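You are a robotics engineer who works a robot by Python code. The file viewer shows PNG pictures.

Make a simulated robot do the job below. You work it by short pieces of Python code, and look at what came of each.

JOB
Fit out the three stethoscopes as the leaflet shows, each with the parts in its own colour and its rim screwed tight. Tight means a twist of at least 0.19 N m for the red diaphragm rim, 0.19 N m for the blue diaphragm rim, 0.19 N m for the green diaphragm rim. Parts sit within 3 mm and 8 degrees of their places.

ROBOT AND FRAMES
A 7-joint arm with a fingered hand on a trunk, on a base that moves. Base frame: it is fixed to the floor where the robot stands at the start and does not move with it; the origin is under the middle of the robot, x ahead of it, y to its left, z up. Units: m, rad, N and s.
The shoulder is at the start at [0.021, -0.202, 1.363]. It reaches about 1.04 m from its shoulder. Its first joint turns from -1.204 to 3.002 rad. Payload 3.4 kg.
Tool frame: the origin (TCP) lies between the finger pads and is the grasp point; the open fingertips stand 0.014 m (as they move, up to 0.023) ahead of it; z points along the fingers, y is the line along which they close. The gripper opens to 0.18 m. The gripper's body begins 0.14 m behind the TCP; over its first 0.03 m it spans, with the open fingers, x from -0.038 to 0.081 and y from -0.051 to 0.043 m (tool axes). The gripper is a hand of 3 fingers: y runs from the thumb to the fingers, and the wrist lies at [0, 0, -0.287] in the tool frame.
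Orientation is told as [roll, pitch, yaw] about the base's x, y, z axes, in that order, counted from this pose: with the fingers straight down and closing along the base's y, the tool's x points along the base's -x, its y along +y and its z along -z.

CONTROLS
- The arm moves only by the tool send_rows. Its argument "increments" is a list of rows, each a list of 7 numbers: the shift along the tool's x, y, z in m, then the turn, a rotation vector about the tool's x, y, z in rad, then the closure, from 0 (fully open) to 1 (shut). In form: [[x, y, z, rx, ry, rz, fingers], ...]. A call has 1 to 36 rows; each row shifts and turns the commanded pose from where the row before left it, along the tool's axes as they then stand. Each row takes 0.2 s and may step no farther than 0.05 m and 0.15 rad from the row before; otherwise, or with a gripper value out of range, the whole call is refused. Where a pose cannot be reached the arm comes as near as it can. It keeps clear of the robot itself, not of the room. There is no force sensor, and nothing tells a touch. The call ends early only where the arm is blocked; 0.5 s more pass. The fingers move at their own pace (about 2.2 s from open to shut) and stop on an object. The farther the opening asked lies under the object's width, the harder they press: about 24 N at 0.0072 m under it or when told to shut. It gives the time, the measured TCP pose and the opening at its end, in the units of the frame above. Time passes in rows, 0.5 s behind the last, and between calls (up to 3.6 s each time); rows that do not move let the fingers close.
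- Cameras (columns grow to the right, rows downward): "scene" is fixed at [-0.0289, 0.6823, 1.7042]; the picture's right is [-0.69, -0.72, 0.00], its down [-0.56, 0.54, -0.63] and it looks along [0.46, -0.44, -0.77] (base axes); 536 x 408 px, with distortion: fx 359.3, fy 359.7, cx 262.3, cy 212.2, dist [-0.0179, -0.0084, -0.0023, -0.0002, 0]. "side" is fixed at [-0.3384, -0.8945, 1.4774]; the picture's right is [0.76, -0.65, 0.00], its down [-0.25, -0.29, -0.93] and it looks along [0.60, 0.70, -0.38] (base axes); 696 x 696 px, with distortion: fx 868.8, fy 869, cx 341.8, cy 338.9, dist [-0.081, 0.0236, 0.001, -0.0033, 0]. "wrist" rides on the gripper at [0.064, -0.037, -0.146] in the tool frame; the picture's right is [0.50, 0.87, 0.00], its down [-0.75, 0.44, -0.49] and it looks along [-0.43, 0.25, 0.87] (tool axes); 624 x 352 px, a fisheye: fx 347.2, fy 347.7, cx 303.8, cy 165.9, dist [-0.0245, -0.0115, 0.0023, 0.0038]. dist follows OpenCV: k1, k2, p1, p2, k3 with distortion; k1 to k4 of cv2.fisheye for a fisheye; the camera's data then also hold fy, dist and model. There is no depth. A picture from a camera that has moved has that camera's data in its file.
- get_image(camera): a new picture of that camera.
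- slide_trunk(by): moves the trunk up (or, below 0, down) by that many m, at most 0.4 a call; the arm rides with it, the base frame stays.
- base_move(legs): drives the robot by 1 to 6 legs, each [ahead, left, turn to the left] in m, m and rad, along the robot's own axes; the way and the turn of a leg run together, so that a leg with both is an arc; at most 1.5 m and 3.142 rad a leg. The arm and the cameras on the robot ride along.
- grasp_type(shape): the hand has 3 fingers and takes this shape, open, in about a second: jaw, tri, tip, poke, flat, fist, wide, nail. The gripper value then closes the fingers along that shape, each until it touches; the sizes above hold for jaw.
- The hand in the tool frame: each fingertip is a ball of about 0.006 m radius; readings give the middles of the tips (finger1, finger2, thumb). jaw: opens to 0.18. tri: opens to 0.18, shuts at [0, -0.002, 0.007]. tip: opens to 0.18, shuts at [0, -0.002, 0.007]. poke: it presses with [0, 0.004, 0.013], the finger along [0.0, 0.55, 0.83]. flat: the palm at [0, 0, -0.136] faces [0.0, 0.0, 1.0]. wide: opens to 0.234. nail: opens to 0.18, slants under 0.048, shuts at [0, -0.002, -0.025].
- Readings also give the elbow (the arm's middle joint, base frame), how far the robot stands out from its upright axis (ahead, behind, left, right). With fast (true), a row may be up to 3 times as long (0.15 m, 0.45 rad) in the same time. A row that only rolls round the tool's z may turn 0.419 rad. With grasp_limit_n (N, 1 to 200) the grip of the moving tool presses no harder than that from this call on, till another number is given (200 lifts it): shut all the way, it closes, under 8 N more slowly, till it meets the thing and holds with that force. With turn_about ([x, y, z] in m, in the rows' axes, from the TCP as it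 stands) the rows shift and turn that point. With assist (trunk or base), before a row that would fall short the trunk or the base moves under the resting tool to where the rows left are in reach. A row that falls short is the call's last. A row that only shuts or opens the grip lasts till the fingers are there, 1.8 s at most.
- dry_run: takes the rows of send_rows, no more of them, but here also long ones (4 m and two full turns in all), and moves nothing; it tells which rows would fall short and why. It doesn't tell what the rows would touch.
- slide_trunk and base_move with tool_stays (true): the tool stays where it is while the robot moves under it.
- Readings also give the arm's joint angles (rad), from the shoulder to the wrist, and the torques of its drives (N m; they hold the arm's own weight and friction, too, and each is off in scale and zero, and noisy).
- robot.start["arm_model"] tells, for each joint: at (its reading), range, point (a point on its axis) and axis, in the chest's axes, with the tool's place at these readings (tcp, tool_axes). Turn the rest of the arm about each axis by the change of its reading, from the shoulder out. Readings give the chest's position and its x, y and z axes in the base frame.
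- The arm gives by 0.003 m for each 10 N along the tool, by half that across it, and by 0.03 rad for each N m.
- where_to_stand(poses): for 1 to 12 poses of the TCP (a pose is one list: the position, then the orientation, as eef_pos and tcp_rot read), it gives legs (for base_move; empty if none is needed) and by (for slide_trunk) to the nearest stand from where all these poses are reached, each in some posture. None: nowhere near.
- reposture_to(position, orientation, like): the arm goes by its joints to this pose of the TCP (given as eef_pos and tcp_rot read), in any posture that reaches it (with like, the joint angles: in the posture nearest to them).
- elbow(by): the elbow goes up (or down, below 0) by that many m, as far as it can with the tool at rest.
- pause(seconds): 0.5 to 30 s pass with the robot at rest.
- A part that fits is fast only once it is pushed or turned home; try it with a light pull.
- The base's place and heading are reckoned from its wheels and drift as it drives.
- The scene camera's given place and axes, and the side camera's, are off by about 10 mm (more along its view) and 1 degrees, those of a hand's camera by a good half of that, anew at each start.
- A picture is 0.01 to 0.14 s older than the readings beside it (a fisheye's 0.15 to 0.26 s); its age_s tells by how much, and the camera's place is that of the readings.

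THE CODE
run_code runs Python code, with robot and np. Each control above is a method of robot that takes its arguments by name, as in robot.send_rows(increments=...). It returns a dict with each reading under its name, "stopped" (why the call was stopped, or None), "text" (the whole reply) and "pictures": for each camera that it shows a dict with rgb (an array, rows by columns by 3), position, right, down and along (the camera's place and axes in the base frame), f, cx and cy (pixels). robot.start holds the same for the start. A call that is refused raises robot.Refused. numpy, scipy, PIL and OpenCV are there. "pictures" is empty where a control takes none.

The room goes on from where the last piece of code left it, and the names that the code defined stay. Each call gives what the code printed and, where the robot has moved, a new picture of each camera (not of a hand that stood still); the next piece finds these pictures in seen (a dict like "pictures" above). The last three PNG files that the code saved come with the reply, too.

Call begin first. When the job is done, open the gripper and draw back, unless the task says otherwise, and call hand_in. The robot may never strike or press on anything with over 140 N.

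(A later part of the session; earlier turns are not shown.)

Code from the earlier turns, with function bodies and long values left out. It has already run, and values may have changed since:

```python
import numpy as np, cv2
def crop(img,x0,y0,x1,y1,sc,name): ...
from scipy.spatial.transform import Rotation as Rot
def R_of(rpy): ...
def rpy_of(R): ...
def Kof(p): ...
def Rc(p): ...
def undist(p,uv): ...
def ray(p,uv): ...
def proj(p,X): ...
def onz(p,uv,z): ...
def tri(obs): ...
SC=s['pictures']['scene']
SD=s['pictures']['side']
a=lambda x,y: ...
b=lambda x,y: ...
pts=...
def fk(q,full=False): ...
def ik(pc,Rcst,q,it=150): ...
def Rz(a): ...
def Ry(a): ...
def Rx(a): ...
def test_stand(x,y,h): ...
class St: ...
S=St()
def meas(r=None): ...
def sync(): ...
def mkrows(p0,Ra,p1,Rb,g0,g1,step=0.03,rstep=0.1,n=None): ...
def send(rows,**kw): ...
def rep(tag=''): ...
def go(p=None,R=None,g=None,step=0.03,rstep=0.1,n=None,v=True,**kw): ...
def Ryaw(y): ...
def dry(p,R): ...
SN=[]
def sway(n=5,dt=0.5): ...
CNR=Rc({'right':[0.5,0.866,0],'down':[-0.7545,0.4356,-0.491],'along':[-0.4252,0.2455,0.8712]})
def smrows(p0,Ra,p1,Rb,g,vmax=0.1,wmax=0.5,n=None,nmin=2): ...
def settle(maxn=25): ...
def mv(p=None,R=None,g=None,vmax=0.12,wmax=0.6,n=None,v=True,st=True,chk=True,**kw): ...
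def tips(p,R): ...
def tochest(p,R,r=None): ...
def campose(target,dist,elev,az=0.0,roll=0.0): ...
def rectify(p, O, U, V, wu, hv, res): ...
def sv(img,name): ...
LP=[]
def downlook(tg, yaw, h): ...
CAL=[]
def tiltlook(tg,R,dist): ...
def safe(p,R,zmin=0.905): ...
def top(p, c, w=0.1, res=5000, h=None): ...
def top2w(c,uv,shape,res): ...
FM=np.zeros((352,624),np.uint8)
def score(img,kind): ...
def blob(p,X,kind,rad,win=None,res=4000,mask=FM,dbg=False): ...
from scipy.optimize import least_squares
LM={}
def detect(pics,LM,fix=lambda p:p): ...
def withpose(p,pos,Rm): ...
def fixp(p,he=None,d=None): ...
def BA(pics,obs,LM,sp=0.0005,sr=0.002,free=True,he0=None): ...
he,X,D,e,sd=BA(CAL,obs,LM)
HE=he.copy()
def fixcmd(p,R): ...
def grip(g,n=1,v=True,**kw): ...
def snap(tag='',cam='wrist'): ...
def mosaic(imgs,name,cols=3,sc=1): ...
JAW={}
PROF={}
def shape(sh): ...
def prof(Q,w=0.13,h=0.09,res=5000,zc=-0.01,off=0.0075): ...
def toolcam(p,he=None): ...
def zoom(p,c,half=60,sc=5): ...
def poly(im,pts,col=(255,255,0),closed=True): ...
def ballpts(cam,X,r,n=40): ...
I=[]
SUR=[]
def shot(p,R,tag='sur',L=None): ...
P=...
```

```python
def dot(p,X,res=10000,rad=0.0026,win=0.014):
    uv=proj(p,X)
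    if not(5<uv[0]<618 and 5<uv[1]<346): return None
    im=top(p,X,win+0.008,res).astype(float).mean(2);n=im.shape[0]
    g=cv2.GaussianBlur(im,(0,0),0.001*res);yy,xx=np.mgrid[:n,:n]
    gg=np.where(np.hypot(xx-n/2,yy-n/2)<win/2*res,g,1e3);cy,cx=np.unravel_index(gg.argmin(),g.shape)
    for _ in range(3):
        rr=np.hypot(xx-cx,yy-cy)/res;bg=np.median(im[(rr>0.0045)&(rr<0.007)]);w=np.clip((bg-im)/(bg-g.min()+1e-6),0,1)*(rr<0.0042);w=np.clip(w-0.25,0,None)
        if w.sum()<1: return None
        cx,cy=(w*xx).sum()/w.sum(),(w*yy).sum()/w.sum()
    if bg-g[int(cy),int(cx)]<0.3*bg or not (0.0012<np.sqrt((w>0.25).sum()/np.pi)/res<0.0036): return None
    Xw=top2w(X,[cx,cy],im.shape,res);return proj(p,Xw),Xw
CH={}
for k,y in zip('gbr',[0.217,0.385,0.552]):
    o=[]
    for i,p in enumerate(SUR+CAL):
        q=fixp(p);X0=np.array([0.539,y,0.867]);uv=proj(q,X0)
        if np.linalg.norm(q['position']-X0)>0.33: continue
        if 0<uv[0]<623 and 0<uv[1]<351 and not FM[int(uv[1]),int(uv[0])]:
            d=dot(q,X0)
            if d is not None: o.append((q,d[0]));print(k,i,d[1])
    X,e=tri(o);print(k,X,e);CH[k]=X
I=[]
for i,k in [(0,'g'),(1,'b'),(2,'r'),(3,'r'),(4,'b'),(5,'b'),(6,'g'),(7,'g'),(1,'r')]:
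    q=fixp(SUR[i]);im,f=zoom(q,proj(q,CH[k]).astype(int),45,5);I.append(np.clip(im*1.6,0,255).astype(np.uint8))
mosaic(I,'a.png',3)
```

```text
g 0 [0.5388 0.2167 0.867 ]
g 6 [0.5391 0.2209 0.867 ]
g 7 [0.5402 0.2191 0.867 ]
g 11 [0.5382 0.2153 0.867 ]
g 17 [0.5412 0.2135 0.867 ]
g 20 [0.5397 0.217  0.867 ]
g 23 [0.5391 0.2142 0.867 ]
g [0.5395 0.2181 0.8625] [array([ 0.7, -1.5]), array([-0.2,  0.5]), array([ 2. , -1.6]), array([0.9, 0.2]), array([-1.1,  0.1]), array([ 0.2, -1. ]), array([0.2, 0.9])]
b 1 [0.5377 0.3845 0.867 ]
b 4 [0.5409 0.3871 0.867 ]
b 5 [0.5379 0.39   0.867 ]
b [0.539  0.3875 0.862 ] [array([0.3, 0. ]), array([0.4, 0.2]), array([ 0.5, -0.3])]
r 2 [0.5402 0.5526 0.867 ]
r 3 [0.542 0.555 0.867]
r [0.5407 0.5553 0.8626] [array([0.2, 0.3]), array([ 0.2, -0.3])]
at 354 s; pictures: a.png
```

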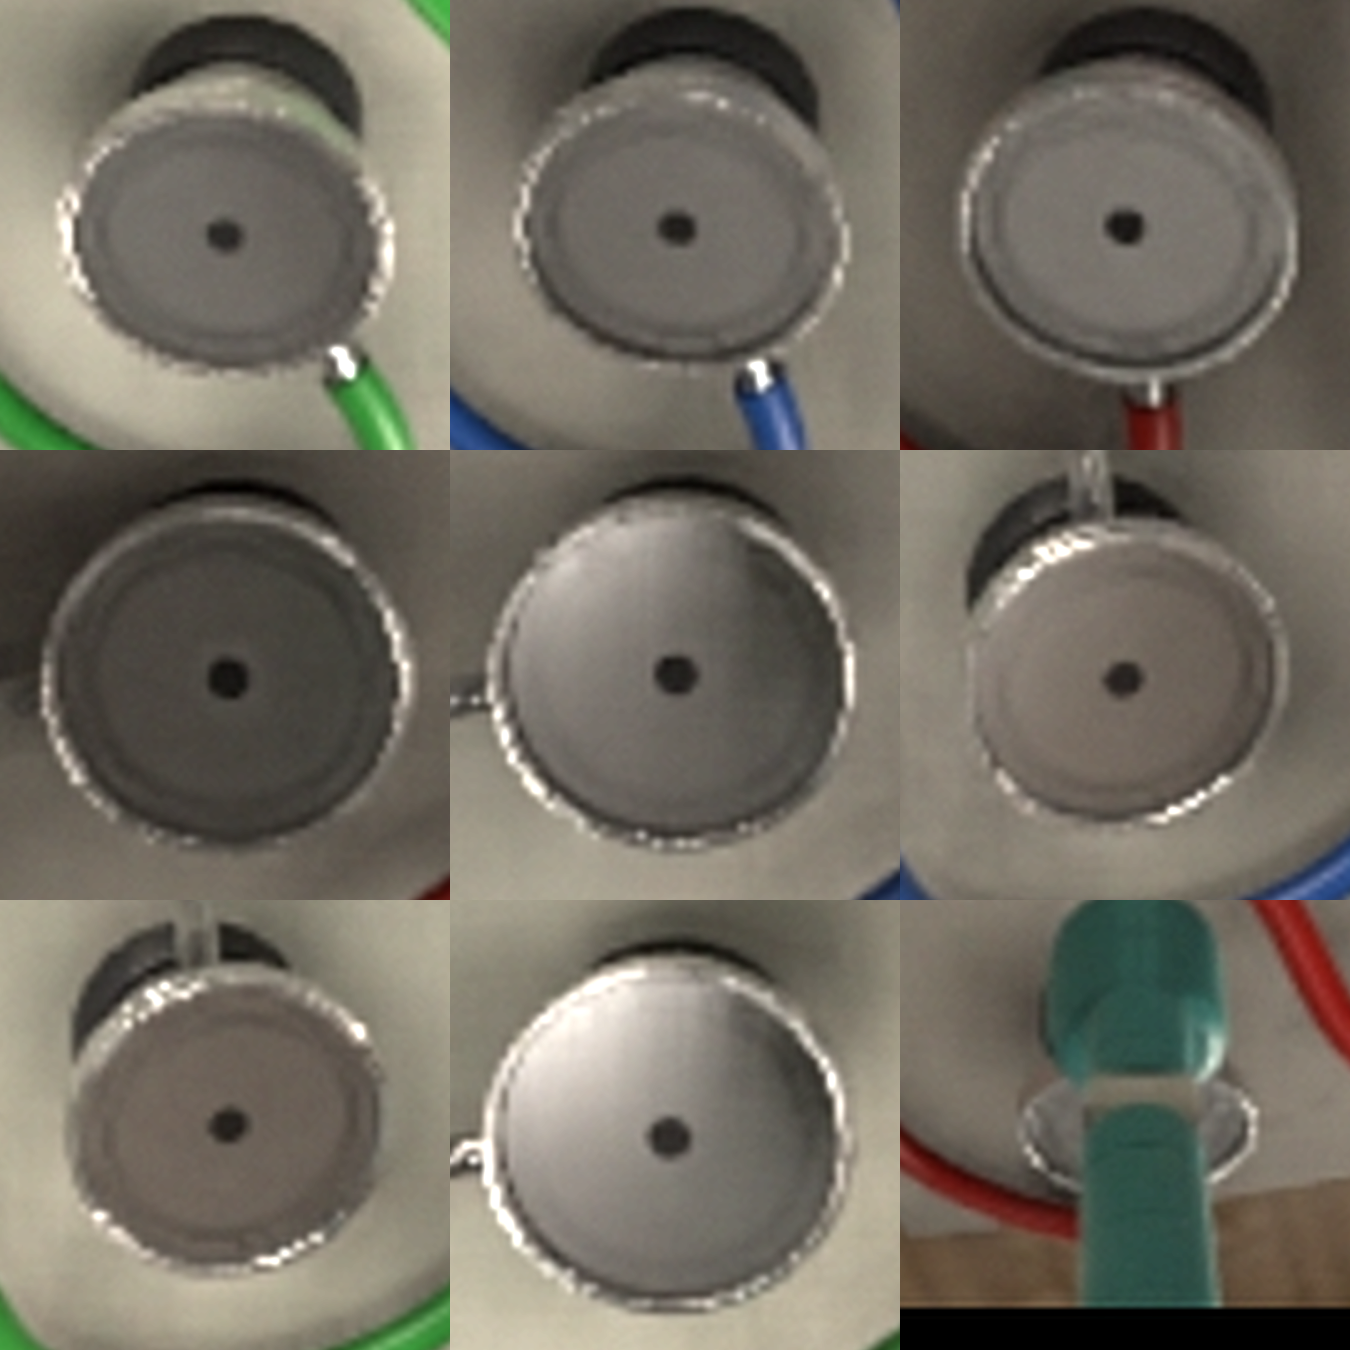

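```python
I=[]
for i in [2,6,9,10]:
    q=fixp(CAL[i])
    for k in ['er1','er2','eb1','eb2','eg1','eg2']:
        uv=proj(q,LM[k][0]);im,f=zoom(q,uv.astype(int),19,7);im=np.clip(im*1.3,0,255).astype(np.uint8)
        cv2.putText(im,'%d %s'%(i,k),(3,18),0,0.6,(255,255,255),1)
        e=f(proj(q,LM[k][0]+[0.014,0,0])).astype(int);cv2.circle(im,tuple(e),3,(255,255,0),-1)
        I.append(im)
mosaic(I,'a.png',6)
Q=[x for x in SN if x['model']!='fisheye'][-1]
crop(Q['rgb'],270,335,440,480,8,'b.png')
```

```text
at 354 s; pictures: a.png, b.png
```

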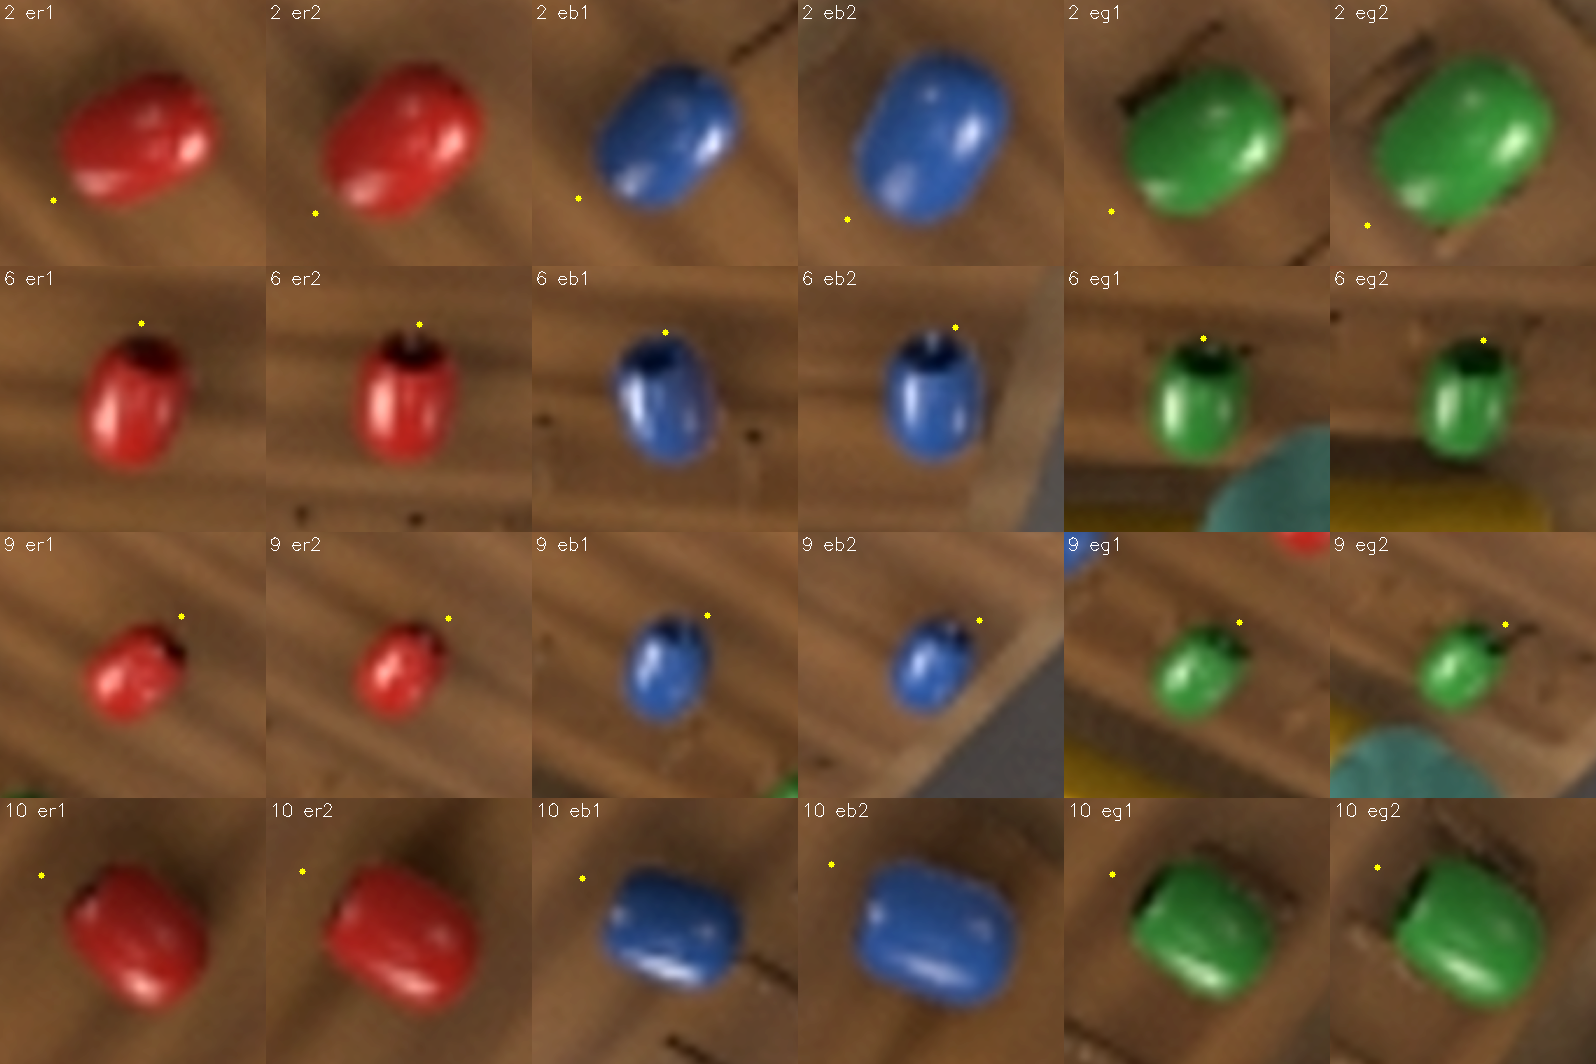

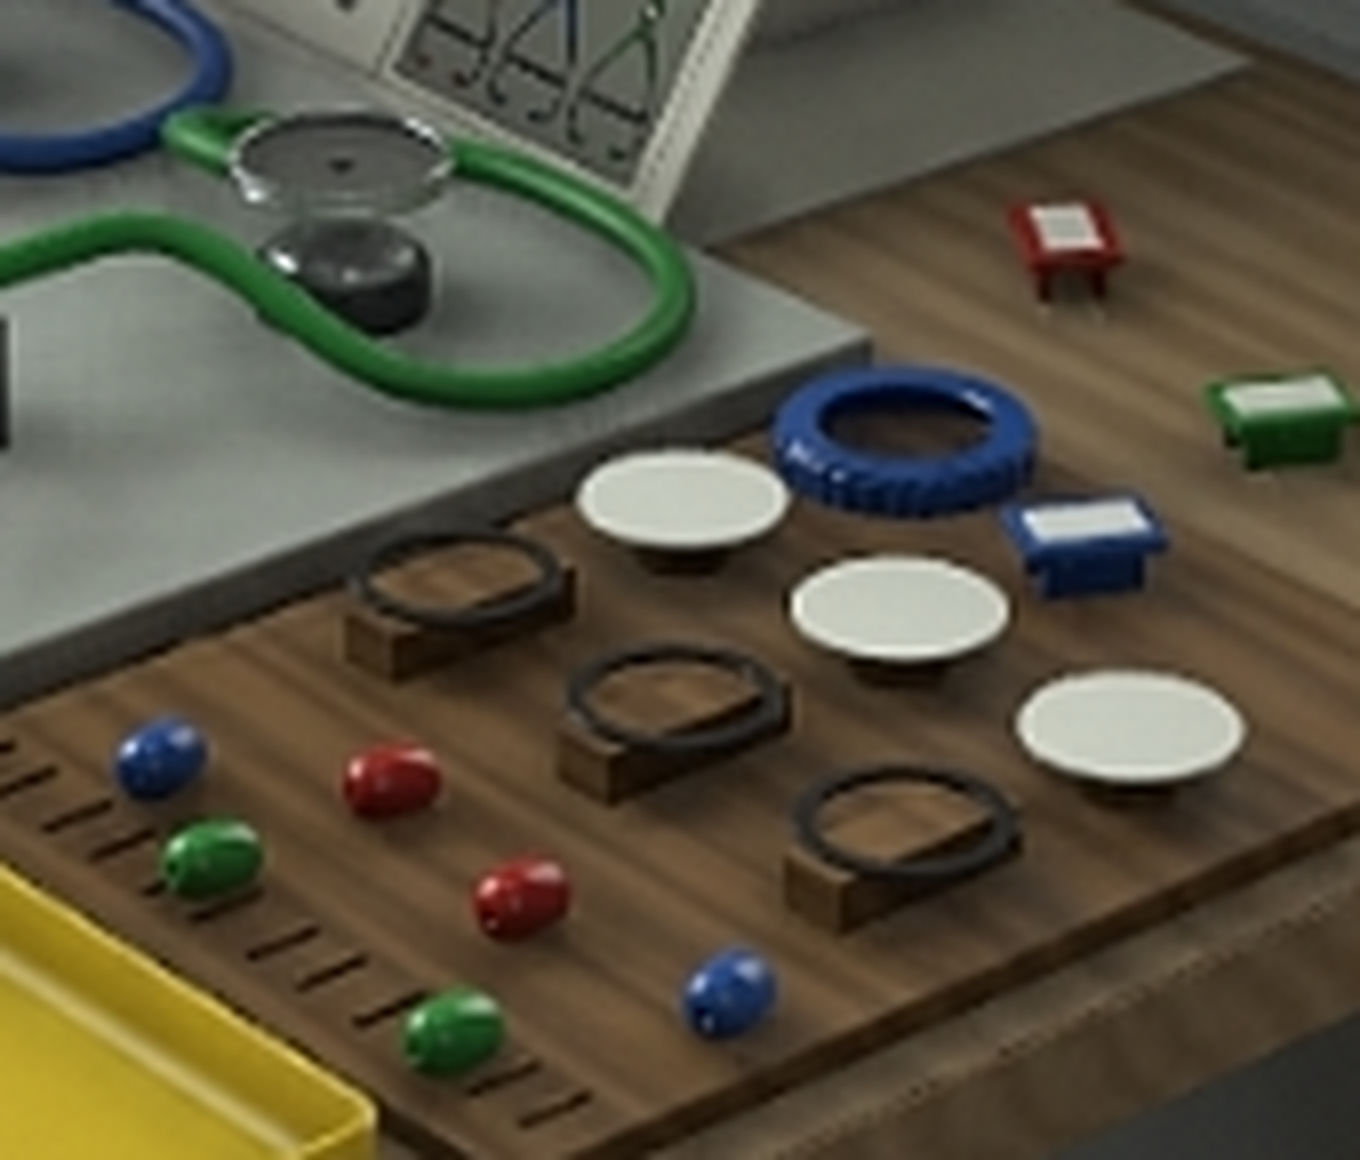

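```python
mv([0.40,0.30,1.0],Ryaw(2.0))
print(S.r['text'])
T2={'chR':(0.54,0.555,0.875),'chRhi':(0.54,0.555,0.95),'rimR':(0.785,0.075,0.829),'rimRhi':(0.785,0.075,0.90),'earR':(0.263,0.60,0.872),'earB':(0.263,0.35,0.872),'earG':(0.263,0.175,0.872),'earGhi':(0.263,0.2,0.93),'tip':(0.355,-0.046,0.838)}
def test2(dx,dy,dz):
    out=[]
    for k,p in T2.items():
        r=''
        for yaw in [1.05,3.14]:
            w=robot.where_to_stand(poses=[[p[0]-dx,p[1]-dy,p[2]-dz,0,0,yaw]])
            r+= 'N' if w['legs'] is None else ('o' if (len(w['legs'])==0 and abs(w['by'])<1e-6) else ('t%.2f'%w['by'] if len(w['legs'])==0 else 'x'))
        out.append(k+':'+r)
    return ' '.join(out)
for d in [(0,0,0),(0.06,0,0),(0.06,0,-0.08),(0.06,0.03,-0.05)]: print(d,test2(*d))
```

```text
s2 t 360.4 pos [0.3991 0.3007 1.    ] rpy [-0.005 -0.001  1.999] err mm [-0.9  0.7  0. ] rot [ 0.003 -0.004 -0.001] w 0.1801 q [ 1.17  0.56 -1.31  1.98 -1.87  1.74  0.93]
t: 360.4
eef_pos: [0.3991, 0.3007, 1.0]
tcp_rot: [-0.005, -0.001, 1.999]
gripper_width: 0.1801
shape: jaw
fingertips: [[0.0837, 0.0485, 0.0068], [-0.0831, 0.0482, 0.0079], [0.0003, -0.0954, 0.0078]]
joint angles: [1.173, 0.557, -1.309, 1.984, -1.873, 1.738, 0.934]
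joint torques: [19.53, 0.36, 9.23, 2.01, 0.65, 0.09, 0.0]
elbow: [0.3597, -0.0464, 1.2387]
trunk travel left (down, up): [-0.471, 0.072]
robot x, y, heading: [0.0181, 0.3283, 0.004]
stands out: [0.493, 0.285, 0.268, 0.455]
chest position: [0.0195, 0.322, 1.364]
chest axes: [[1.0, 0.0071, -0.0055], [-0.0071, 1.0, 0.0033], [0.0055, -0.0032, 1.0]]
(0, 0, 0) chR:xx chRhi:xx rimR:xx rimRhi:xx earR:oo earB:oo earG:oo earGhi:oo tip:oo
(0.06, 0, 0) chR:xx chRhi:xx rimR:xx rimRhi:xx earR:oo earB:oo earG:oo earGhi:xx tip:oo
(0.06, 0, -0.08) chR:xx chRhi:xx rimR:xx rimRhi:xx earR:oo earB:oo earG:xx earGhi:xx tip:oo
(0.06, 0.03, -0.05) chR:t-0.10t-0.10 chRhi:oo rimR:xx rimRhi:xx earR:oo earB:oo earG:xx earGhi:xx tip:oo
at 360 s; pictures: scene, wrist, side
```

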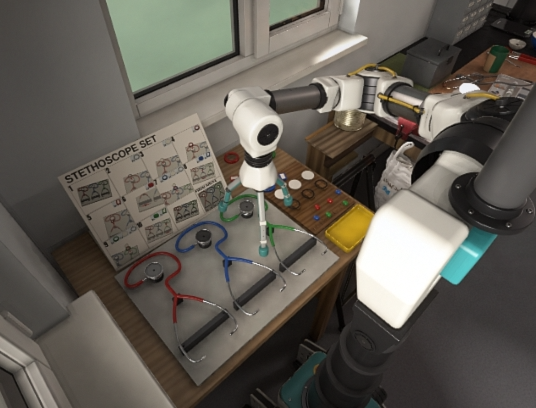

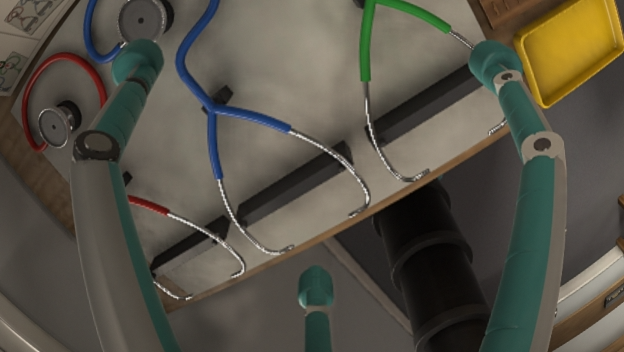

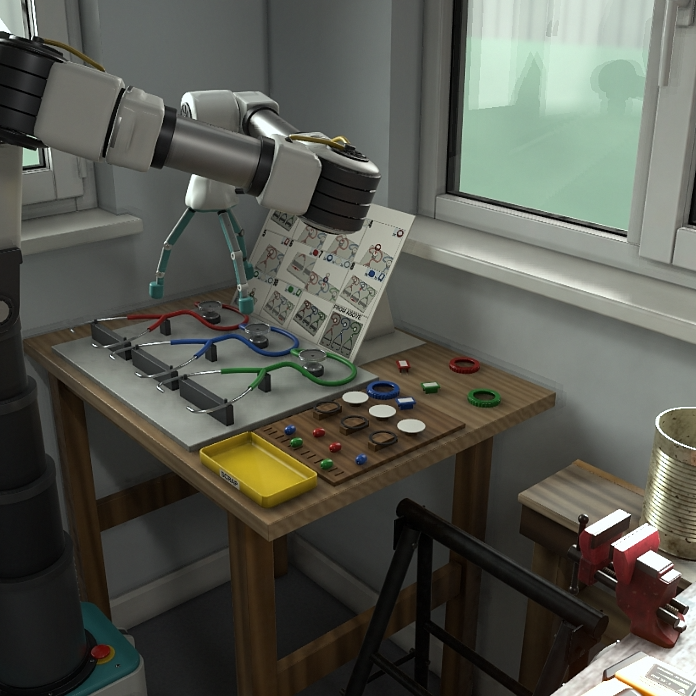

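```python
for k,p in T2.items(): print(k,dry(p,Ryaw(2.0)).split('\n')[0][:260])
for dx in [0.02,0.04,0.06,0.08]:
    print(dx,dry((0.785-dx,0.075,0.829),Ryaw(2.0)).split('\n')[0][:200])
    print(dx,'lower trunk',dry((0.785-dx,0.075,0.829+0.12),Ryaw(2.0)).split('\n')[0][:200])
```

```text
chR every row is in reach
chRhi every row is in reach
rimR would fall short: row 11, 12 (row 11: joint 4 at its end (1 is at the shoulder); short by 0.009 m and 0.0 rad; the last pose is in reach with the trunk moved by -0.1 m; with assist the robot looks for a place from which the rows are in reach)
rimRhi would fall short: row 12 (row 12: joint 4 at its end (1 is at the shoulder); short by 0.028 m and 0.0 rad; the last pose is in reach with the trunk moved by -0.05 m; with assist the robot looks for a place from which the rows are in reach)
earR every row is in reach
earB every row is in reach
earG every row is in reach
earGhi every row is in reach
tip every row is in reach
0.02 would fall short: row 12 (row 12: joint 4 at its end (1 is at the shoulder); short by 0.028 m and 0.0 rad; the last pose is in reach with the trunk moved by -0.05 m; with assist the robot looks for a 
0.02 lower trunk every row is in reach
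0.04 would fall short: row 12 (row 12: joint 4 at its end (1 is at the shoulder); short by 0.006 m and 0.0 rad; another posture of the arm reaches the last pose; with assist the robot looks for a place fro
0.04 lower trunk every row is in reach
0.06 every row is in reach
0.06 lower trunk every row is in reach
0.08 every row is in reach
0.08 lower trunk every row is in reach
at 360 s; pictures: scene, wrist, side
```

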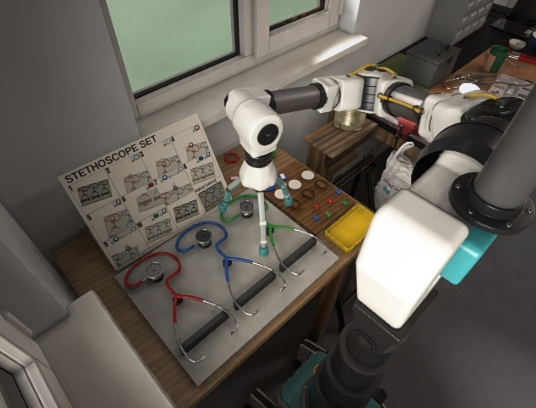

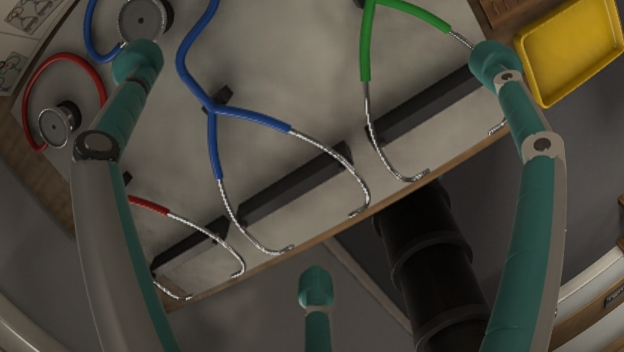

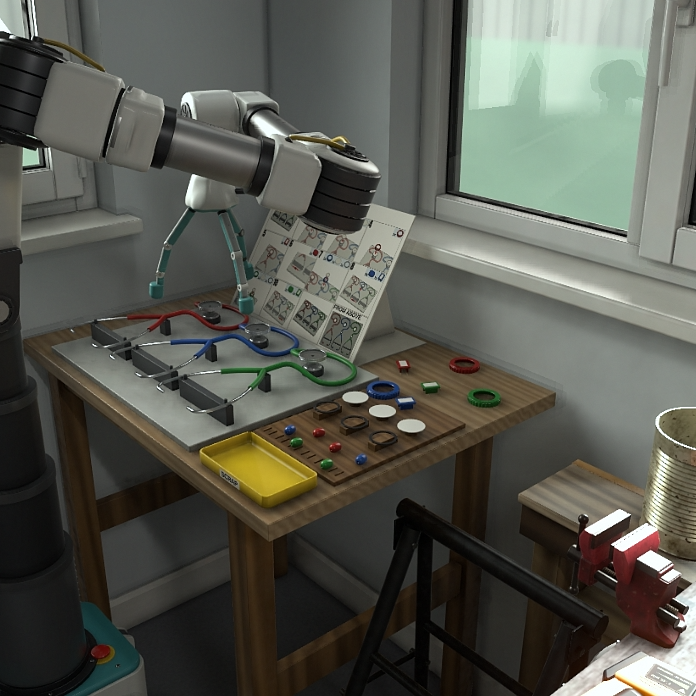

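```python
def visible(q,X,rad=0.0,mask=FM):
    P_=np.array(X)+rad*np.array([[0,0,0],[1,1,0],[1,-1,0],[-1,1,0],[-1,-1,0],[1,0,0],[-1,0,0],[0,1,0],[0,-1,0]])
    uv=proj(q,P_)
    if (uv<2).any() or (uv[:,0]>621).any() or (uv[:,1]>349).any(): return False
    return mask is None or not mask[uv[:,1].astype(int),uv[:,0].astype(int)].any()
def sweep(pics,xy,zs,w=0.04,maxd=0.4):
    qs=[fixp(p) for p in pics];qs=[q for q in qs if visible(q,[*xy,np.mean(zs)],w/2+0.003) and np.linalg.norm(q['position']-[*xy,zs[0]])<maxd]
    sc=[]
    for z in zs:
        A=[]
        for q in qs:
            g=top(q,[*xy,z],w,1500).astype(float).mean(2);g=cv2.GaussianBlur(g,(0,0),1)-cv2.GaussianBlur(g,(0,0),6);g-=g.mean();A.append(g.ravel()/np.linalg.norm(g))
        A=np.array(A);n=len(A);sc.append(((A@A.T).sum()-n)/(n*n-n))
    k=int(np.argmax(sc));return len(qs),zs[k],round(sc[k],2)
zs=np.arange(0.808,0.834,0.0004)
for xy in [(0.63,0.0),(0.645,-0.02),(0.575,-0.04),(0.425,0.08),(0.425,-0.04),(0.63,0.09)]: print(xy,sweep(CAL,xy,zs,0.03))
for xy in [(0.618,0.136),(0.45,0.138)]: print('gray edge',xy,sweep(CAL+SUR,xy,zs,0.02))
mosaic([LP[0]['rgb'],CAL[-1]['rgb']],'a.png',1,2)
crop(SC['rgb'],120,0,400,200,4,'b.png')
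```

```text
(0.63, 0.0) (4, np.float64(0.817199999999999), np.float64(0.71))
(0.645, -0.02) (3, np.float64(0.8147999999999993), np.float64(0.95))
(0.575, -0.04) (8, np.float64(0.8239999999999983), np.float64(0.96))
(0.425, 0.08) (10, np.float64(0.8243999999999982), np.float64(0.5))
(0.425, -0.04) (10, np.float64(0.8243999999999982), np.float64(0.45))
(0.63, 0.09) (4, np.float64(0.8163999999999991), np.float64(0.55))
gray edge (0.618, 0.136) (5, np.float64(0.8271999999999979), np.float64(0.93))
gray edge (0.45, 0.138) (10, np.float64(0.8271999999999979), np.float64(0.89))
at 360 s; pictures: a.png, b.png
```

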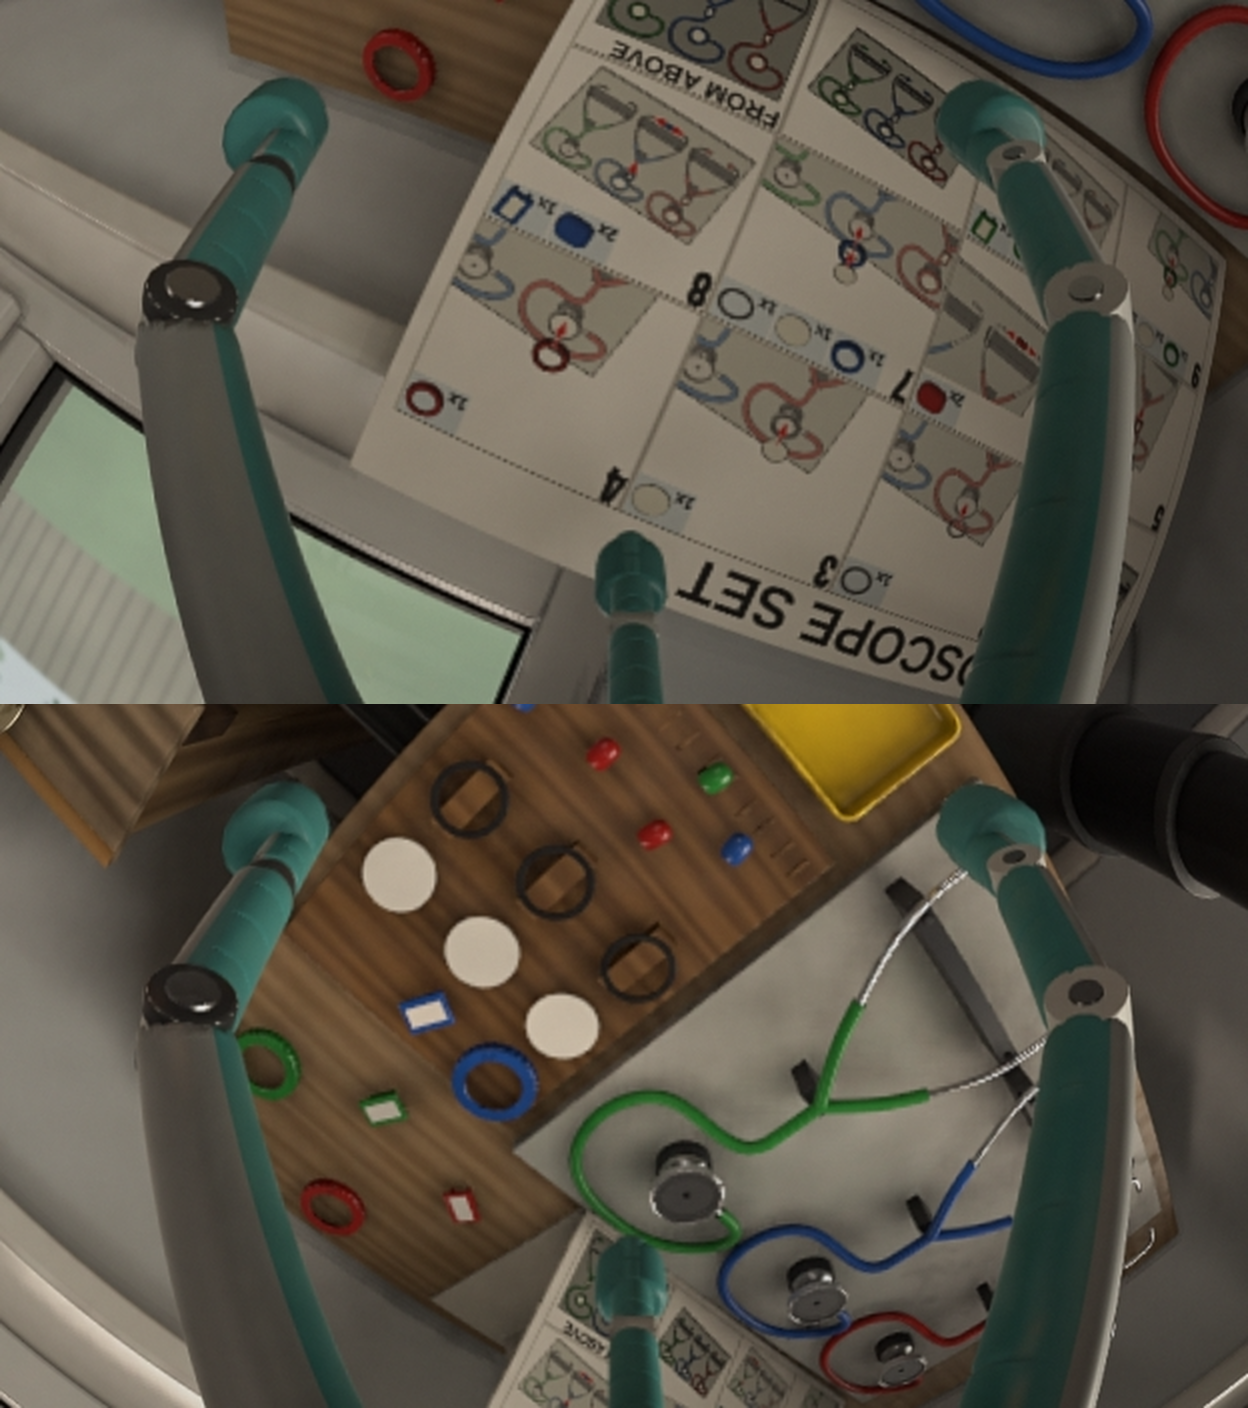

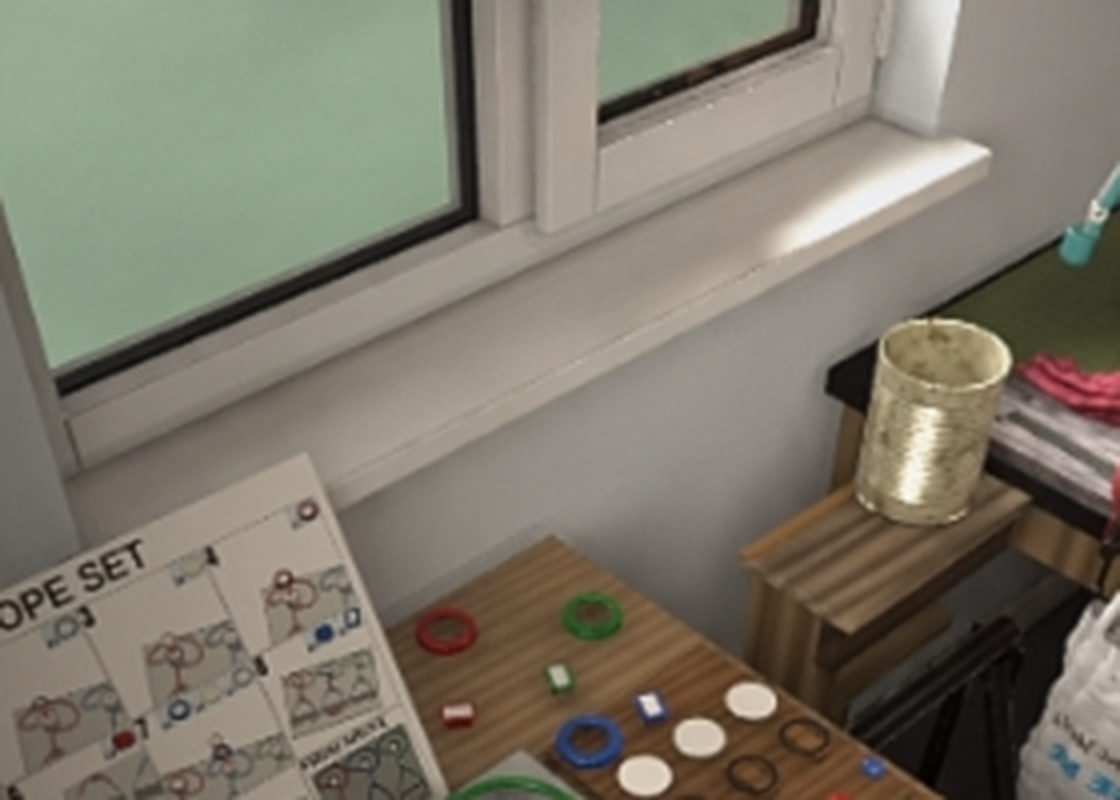

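```python
def refine_fixed(p,pairs,sp=0.012,sr=0.02):
    X=np.array([x for x,_ in pairs]);U=np.array([u for _,u in pairs])
    def mk(x): return withpose(p,p['position']+x[:3],Rot.from_rotvec(x[3:]).as_matrix()@Rc(p))
    o=least_squares(lambda x:np.r_[(proj(mk(x),X)-U).ravel()/0.4,x[:3]/sp,x[3:]/sr],np.zeros(6))
    q=mk(o.x);print(o.x,np.abs(proj(q,X)-U).max());return q
pr=[(LM[k][0],pts[k]) for k in ['d1','d2','d3']]+[(CH['g'],((688,373),(639,556))),(CH['b'],((538,477),(473,478))),(CH['r'],((363,596),(330,409))),
   (LM['tb'][0],((814,266),(916,690))),(LM['tg'][0],((734,241),(991,644))),(LM['tr'][0],((646,273),(908,580))),(LM['er1'][0],((935,374),(657,787))),(LM['eb2'][0],((1008,320),(784,866))),(LM['eg2'][0],((1034,360),(680,881))),(LM['eb1'][0],((932,412),(570,779)))]
SCc=refine_fixed(SC,[(X,a(*u[0])) for X,u in pr]);SDc=refine_fixed(SD,[(X,b(*u[1])) for X,u in pr])
def fixs(Q):
    q=dict(SDc if Q['f']>800 else SCc);q['rgb']=Q['rgb'];return q
def line_y(obs):
    A=[];B=[]
    for p,uv in obs:
        d=ray(p,uv);n_=np.array([d[2],-d[0]]);n_/=np.linalg.norm(n_);A.append(n_);B.append(n_@np.array(p['position'])[[0,2]])
    return np.linalg.lstsq(np.array(A),np.array(B),rcond=None)[0]
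print('sill top front',line_y([(SCc,(203.8,122)),(SCc,(367,38.3)),(SDc,b(905,205)),(SDc,b(1378,318))]))
print('sill bottom front',line_y([(SCc,(205,127)),(SCc,(367,43)),(SDc,b(900,245)),(SDc,b(1378,368))]))
for k in ['tab far R','redrim','greenrim','bluerim','leaf TR','leaf TL']: print(k,tri([(SCc,a(*pts[k][0])),(SDc,b(*pts[k][1]))]))
```

```text
[ 0.0004  0.0073  0.0044 -0.013  -0.0057  0.0112] 0.4313588966329007
[ 0.0039  0.0031 -0.0112  0.0003 -0.0021  0.0055] 0.5874912623565933
sill top front [0.7691 1.0399]
sill bottom front [0.7825 1.0075]
tab far R (array([ 0.8301, -0.0951,  0.8145]), [array([-0. , -0.1]), array([-0.1,  0.2])])
redrim (array([0.7854, 0.078 , 0.8242]), [array([0., 0.]), array([ 0.1, -0.1])])
greenrim (array([ 0.7089, -0.036 ,  0.8236]), [array([0. , 0.1]), array([ 0.1, -0.2])])
bluerim (array([0.587 , 0.0848, 0.8315]), [array([0., 0.]), array([ 0.1, -0.1])])
leaf TR (array([0.7711, 0.2037, 1.0812]), [array([-0. , -0.1]), array([-0.1,  0.1])])
leaf TL (array([0.784 , 0.622 , 1.0819]), [array([0.1, 0.4]), array([ 0.2, -0.3])])
at 360 s; pictures: none, as the robot has not moved
```

```python
def tealmask(img,d=22):
    f=cv2.GaussianBlur(img,(0,0),1).astype(float);r,g,b_=f[...,0],f[...,1],f[...,2]
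    m=((g>1.3*r+3)&(b_>1.2*r+3)&(b_<1.15*g)&(b_>0.72*g)).astype(np.uint8)
    m=cv2.morphologyEx(m,cv2.MORPH_OPEN,np.ones((3,3)))
    return cv2.dilate(m,cv2.getStructuringElement(cv2.MORPH_ELLIPSE,(2*d+1,2*d+1))) if d else m
def gray(p): return cv2.cvtColor(p['rgb'],cv2.COLOR_RGB2GRAY)
def flow(P0,P1,zp,box=(0.22,0.82,-0.09,0.65)):
    q=fixp(P0);m=(1-tealmask(P0['rgb'],12))
    m[130:,:215]=0;m[130:,440:]=0
    g0,g1=gray(P0),gray(P1);g1=np.clip(g1*(g0.mean()/g1.mean()),0,255).astype(np.uint8)
    f0=cv2.goodFeaturesToTrack(g0,150,0.02,6,mask=m)
    X=onz(q,f0[:,0],zp);k=(X[:,0]>box[0])&(X[:,0]<box[1])&(X[:,1]>box[2])&(X[:,1]<box[3]);f0=f0[k];X=X[k]
    f1,st,_=cv2.calcOpticalFlowPyrLK(g0,g1,f0,None,winSize=(13,13),maxLevel=2);k=st[:,0]==1
    o=least_squares(lambda x:(proj(withpose(q,q['position']+x,Rc(q)),X[k])-f1[k,0]).ravel(),np.zeros(3),loss='cauchy',f_scale=0.15,x_scale=1e-3)
    return o.x,int(k.sum())
def tipshift(P0,P1):
    m=tealmask(P0['rgb'],2);m[215:]=0;m[:,:250]=0;m[:,390:]=0
    g0,g1=gray(P0),gray(P1);f0=cv2.goodFeaturesToTrack(g0,40,0.02,5,mask=m)
    f1,st,_=cv2.calcOpticalFlowPyrLK(g0,g1,f0,None,winSize=(9,9),maxLevel=1)
    return np.median((f1-f0)[:,0],axis=0)
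grip(0.96,2)
mv([0.60,0.0,0.93],Ryaw(1.05))
mv([0.645,-0.015,0.90],Ryaw(1.05))
mv([0.645,-0.015,0.840],vmax=0.04)
P0=snap('touch');Pp=P0;acc=np.zeros(3)
for z in np.arange(0.838,0.8315,-0.001):
    mv([0.645,-0.015,z],n=2,v=False);P=snap('touch');d,n=flow(Pp,P,0.822);acc+=d
    print(round(z,4),'flow mm',np.round(d*1000,2),n,'acc',np.round(acc*1000,2),'read z',S.r['eef_pos'][2],np.round(np.array(S.r['fingertips'])[:,2],4),S.r['gripper_width'],S.r['joint torques'][:4]);Pp=P
    if abs(acc[2]-(z-0.84))>0.0012: break
```

```text
g 0.96 w 0.0063 [[0.0076, 0.0053, 0.0081], [-0.0093, 0.0055, 0.0073], [-0.0009, -0.01, 0.0079]]
s2 t 371.5 pos [0.5995 0.0002 0.9283] rpy [0.001 0.001 1.051] err mm [-0.5  0.2 -1.7] rot [-0.     0.001  0.001] w 0.0063 q [ 1.08  0.89 -1.16  1.31 -1.87  1.51  0.89]
s4 t 376.4 pos [ 0.644  -0.0134  0.8997] rpy [0.001 0.001 1.051] err mm [-1.   1.6 -0.3] rot [-0.     0.001  0.001] w 0.0063 q [ 1.1   0.78 -1.17  1.06 -1.89  1.46  0.75]
s4 t 382.7 pos [ 0.6441 -0.0141  0.8384] rpy [0.001 0.001 1.051] err mm [-0.9  0.9 -1.6] rot [-0.     0.001  0.001] w 0.0063 q [ 1.03  0.73 -1.18  0.95 -1.91  1.35  0.7 ]
0.838 flow mm [ 1.2   0.43 -1.8 ] 100 acc [ 1.2   0.43 -1.8 ] read z 0.8368 [0.0081 0.0073 0.0079] 0.0063 [22.75, 6.0, 8.03, 2.64]
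0.837 flow mm [-0.93 -0.44 -1.75] 93 acc [ 0.27 -0.01 -3.55] read z 0.8347 [0.0081 0.0073 0.0079] 0.0063 [22.37, 5.55, 8.06, 2.43]
0.836 flow mm [ 0.45 -0.33 -0.55] 93 acc [ 0.72 -0.33 -4.1 ] read z 0.8342 [0.006  0.0073 0.0069] 0.0087 [22.01, 5.45, 8.06, 2.15]
0.835 flow mm [-0.54  0.56 -0.37] 88 acc [ 0.18  0.22 -4.47] read z 0.8351 [0.0073 0.0073 0.0068] 0.0076 [21.27, 5.53, 7.3, 2.36]
0.834 flow mm [0.49 0.33 0.22] 99 acc [ 0.67  0.56 -4.25] read z 0.8339 [0.0066 0.0075 0.0067] 0.0079 [20.57, 5.75, 6.56, 1.76]
at 414 s; pictures: scene, wrist, side
```

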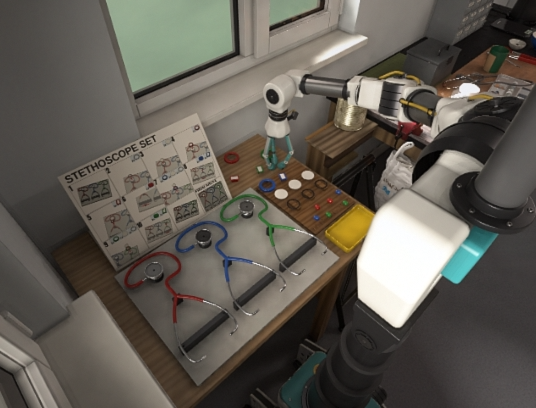

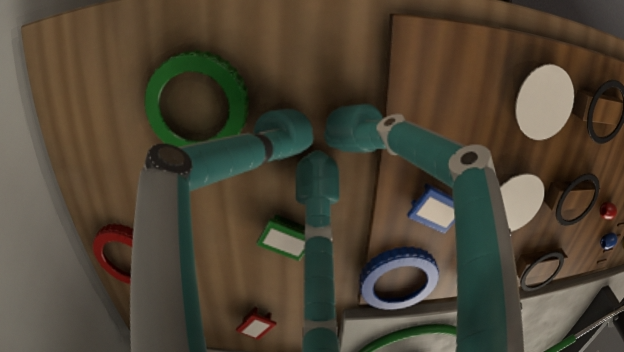

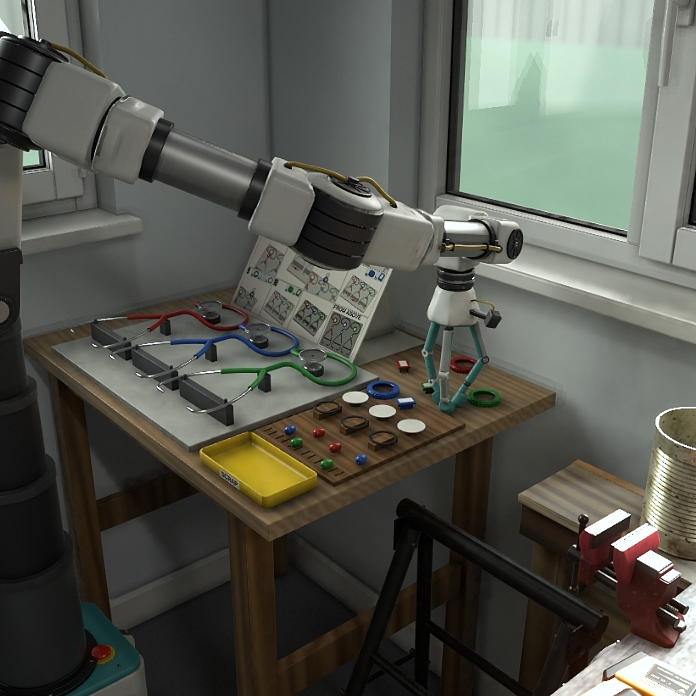

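```python
Pc=P
mv([0.645,-0.015,0.90],vmax=0.05)
def camtcp(P):
    # TCP pose from the picture's (less noisy) camera data
    Rn=CNR@Rot.from_rotvec([-0.0016,-0.0002,0]).as_matrix()
    R=Rc(P)@Rn.T;return np.array(P['position'])-R@np.array([0.0642,-0.0368,-0.1439]),R
for x in SN:
    if x['tag']=='touch': print(camtcp(x)[0],x['last']['eef_pos'],x['cmd'][0])
I=[]
for key in [('jaw',0.7),('jaw',0.76),('jaw',0.85),('jaw',0.93)]:
    Q=fixs(PROF[key]);pt,Rt=PROF[key]['cmd'];res=12000;w=PROF[key]['last']['gripper_width']
    c=pt-Rt[:,1]*(w/2+0.014)
    im=rectify(Q,c,-Rt[:,1],Rt[:,2],0.05,0.055,res).copy();H,W_=im.shape[:2]
    for zz in np.arange(-0.025,0.026,0.005):
        y=int(H/2+zz*res);cv2.line(im,(0,y),(W_,y),(255,255,255) if abs(zz)<1e-6 else (150,150,150),1);cv2.putText(im,'%d'%round(zz*1000),(2,y-2),0,0.45,(255,255,0),1)
    cv2.circle(im,(int(W_/2-0.008*res),int(H/2+0.007*res)),int(0.006*res),(255,255,0),1);I.append(im)
mosaic(I,'a.png',2)
```

```text
s3 t 419.8 pos [ 0.6444 -0.0151  0.8973] rpy [0.001 0.001 1.051] err mm [-0.6 -0.1 -2.7] rot [-0.     0.001  0.001] w 0.0081 q [ 1.1   0.78 -1.17  1.05 -1.89  1.45  0.74]
[ 0.6446 -0.0136  0.8383] [0.6441, -0.0141, 0.8384] [ 0.645 -0.015  0.84 ]
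[ 0.6469 -0.0147  0.838 ] [0.6446, -0.0139, 0.8368] [ 0.645 -0.015  0.838]
[ 0.6437 -0.013   0.8342] [0.6452, -0.0137, 0.8347] [ 0.645 -0.015  0.837]
[ 0.6441 -0.0133  0.8336] [0.6457, -0.014, 0.8342] [ 0.645 -0.015  0.836]
[ 0.6462 -0.0143  0.8345] [0.6432, -0.0143, 0.8351] [ 0.645 -0.015  0.835]
[ 0.6447 -0.0143  0.8343] [0.6453, -0.0144, 0.8339] [ 0.645 -0.015  0.834]
at 420 s; pictures: scene, wrist, side, a.png
```

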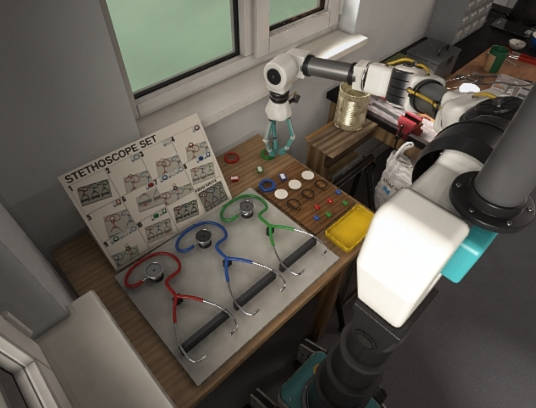

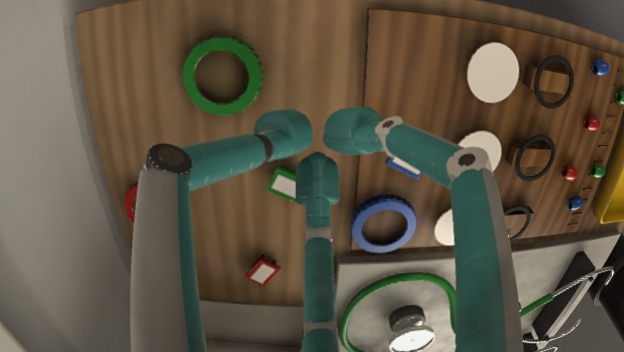

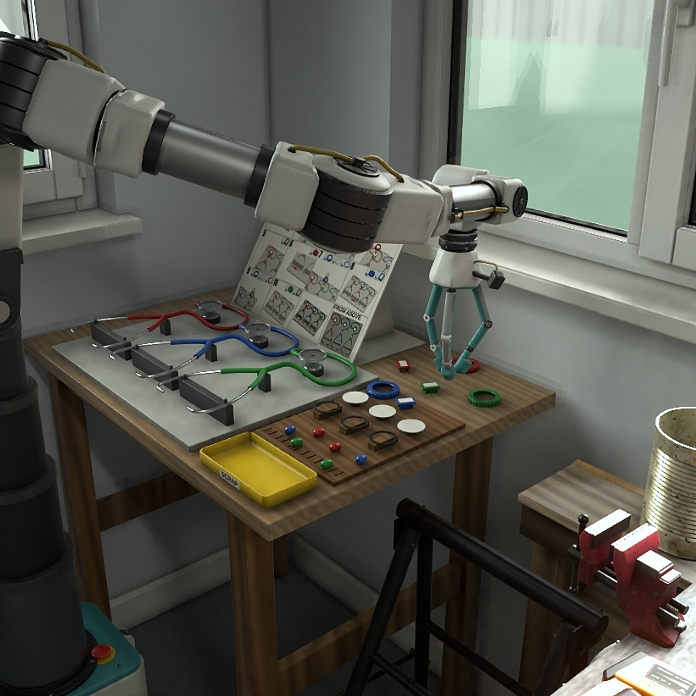

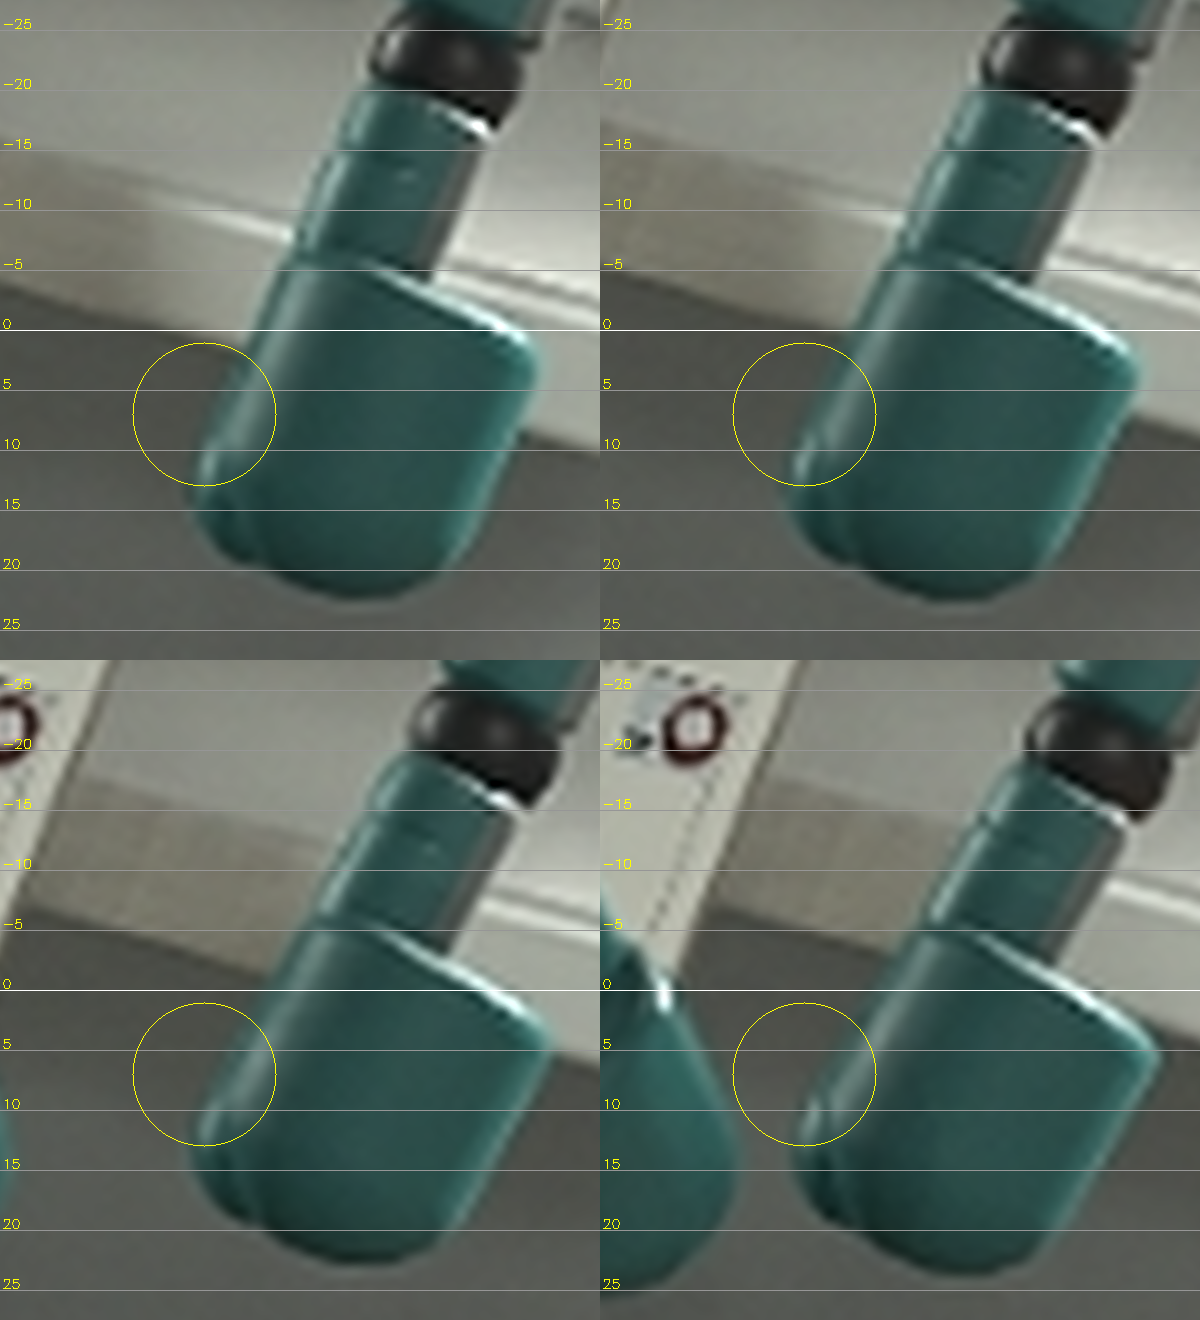

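```python
def avgtop(pics,c,w,res,h=None,rad=None,maxd=0.36):
    A=[]
    for p in pics:
        q=fixp(p,d=p.get('d'))
        if visible(q,c,rad or w/2) and np.linalg.norm(q['position']-c)<maxd: 
            A.append(top(q,c,w,res,h).astype(float))
    return A
for P,d in zip(CAL,D): P['d']=d
def grid(im,c,res,step=0.005):
    im=np.clip(im,0,255).astype(np.uint8).copy();H,W_=im.shape[:2]
    for x in np.arange(np.ceil((c[0]-H/2/res)/step),np.floor((c[0]+H/2/res)/step)+1)*step:
        v=int(round((H-1)/2-(x-c[0])*res));cv2.line(im,(0,v),(12,v),(255,255,0),1);cv2.putText(im,'%d'%round(x*1000),(14,v+4),0,0.38,(255,255,0),1)
    for k,y in enumerate(np.arange(np.ceil((c[1]-W_/2/res)/step),np.floor((c[1]+W_/2/res)/step)+1)*step):
        u=int(round((W_-1)/2-(y-c[1])*res));cv2.line(im,(u,0),(u,12),(255,255,0),1);cv2.putText(im,'%d'%round(y*1000),(u-10,24),0,0.38,(255,255,0),1)
    return im
I=[]
for z in [0.8335,0.835,0.8365,0.838]:
    c=np.array([0.462,-0.048,z]);A=avgtop(CAL,c,0.07,9000,rad=0.025);I.append(grid(np.mean(A,0)*1.7,c,9000));print(len(A))
mosaic(I,'a.png',2)
```

```text
7
7
7
7
at 420 s; pictures: a.png
```

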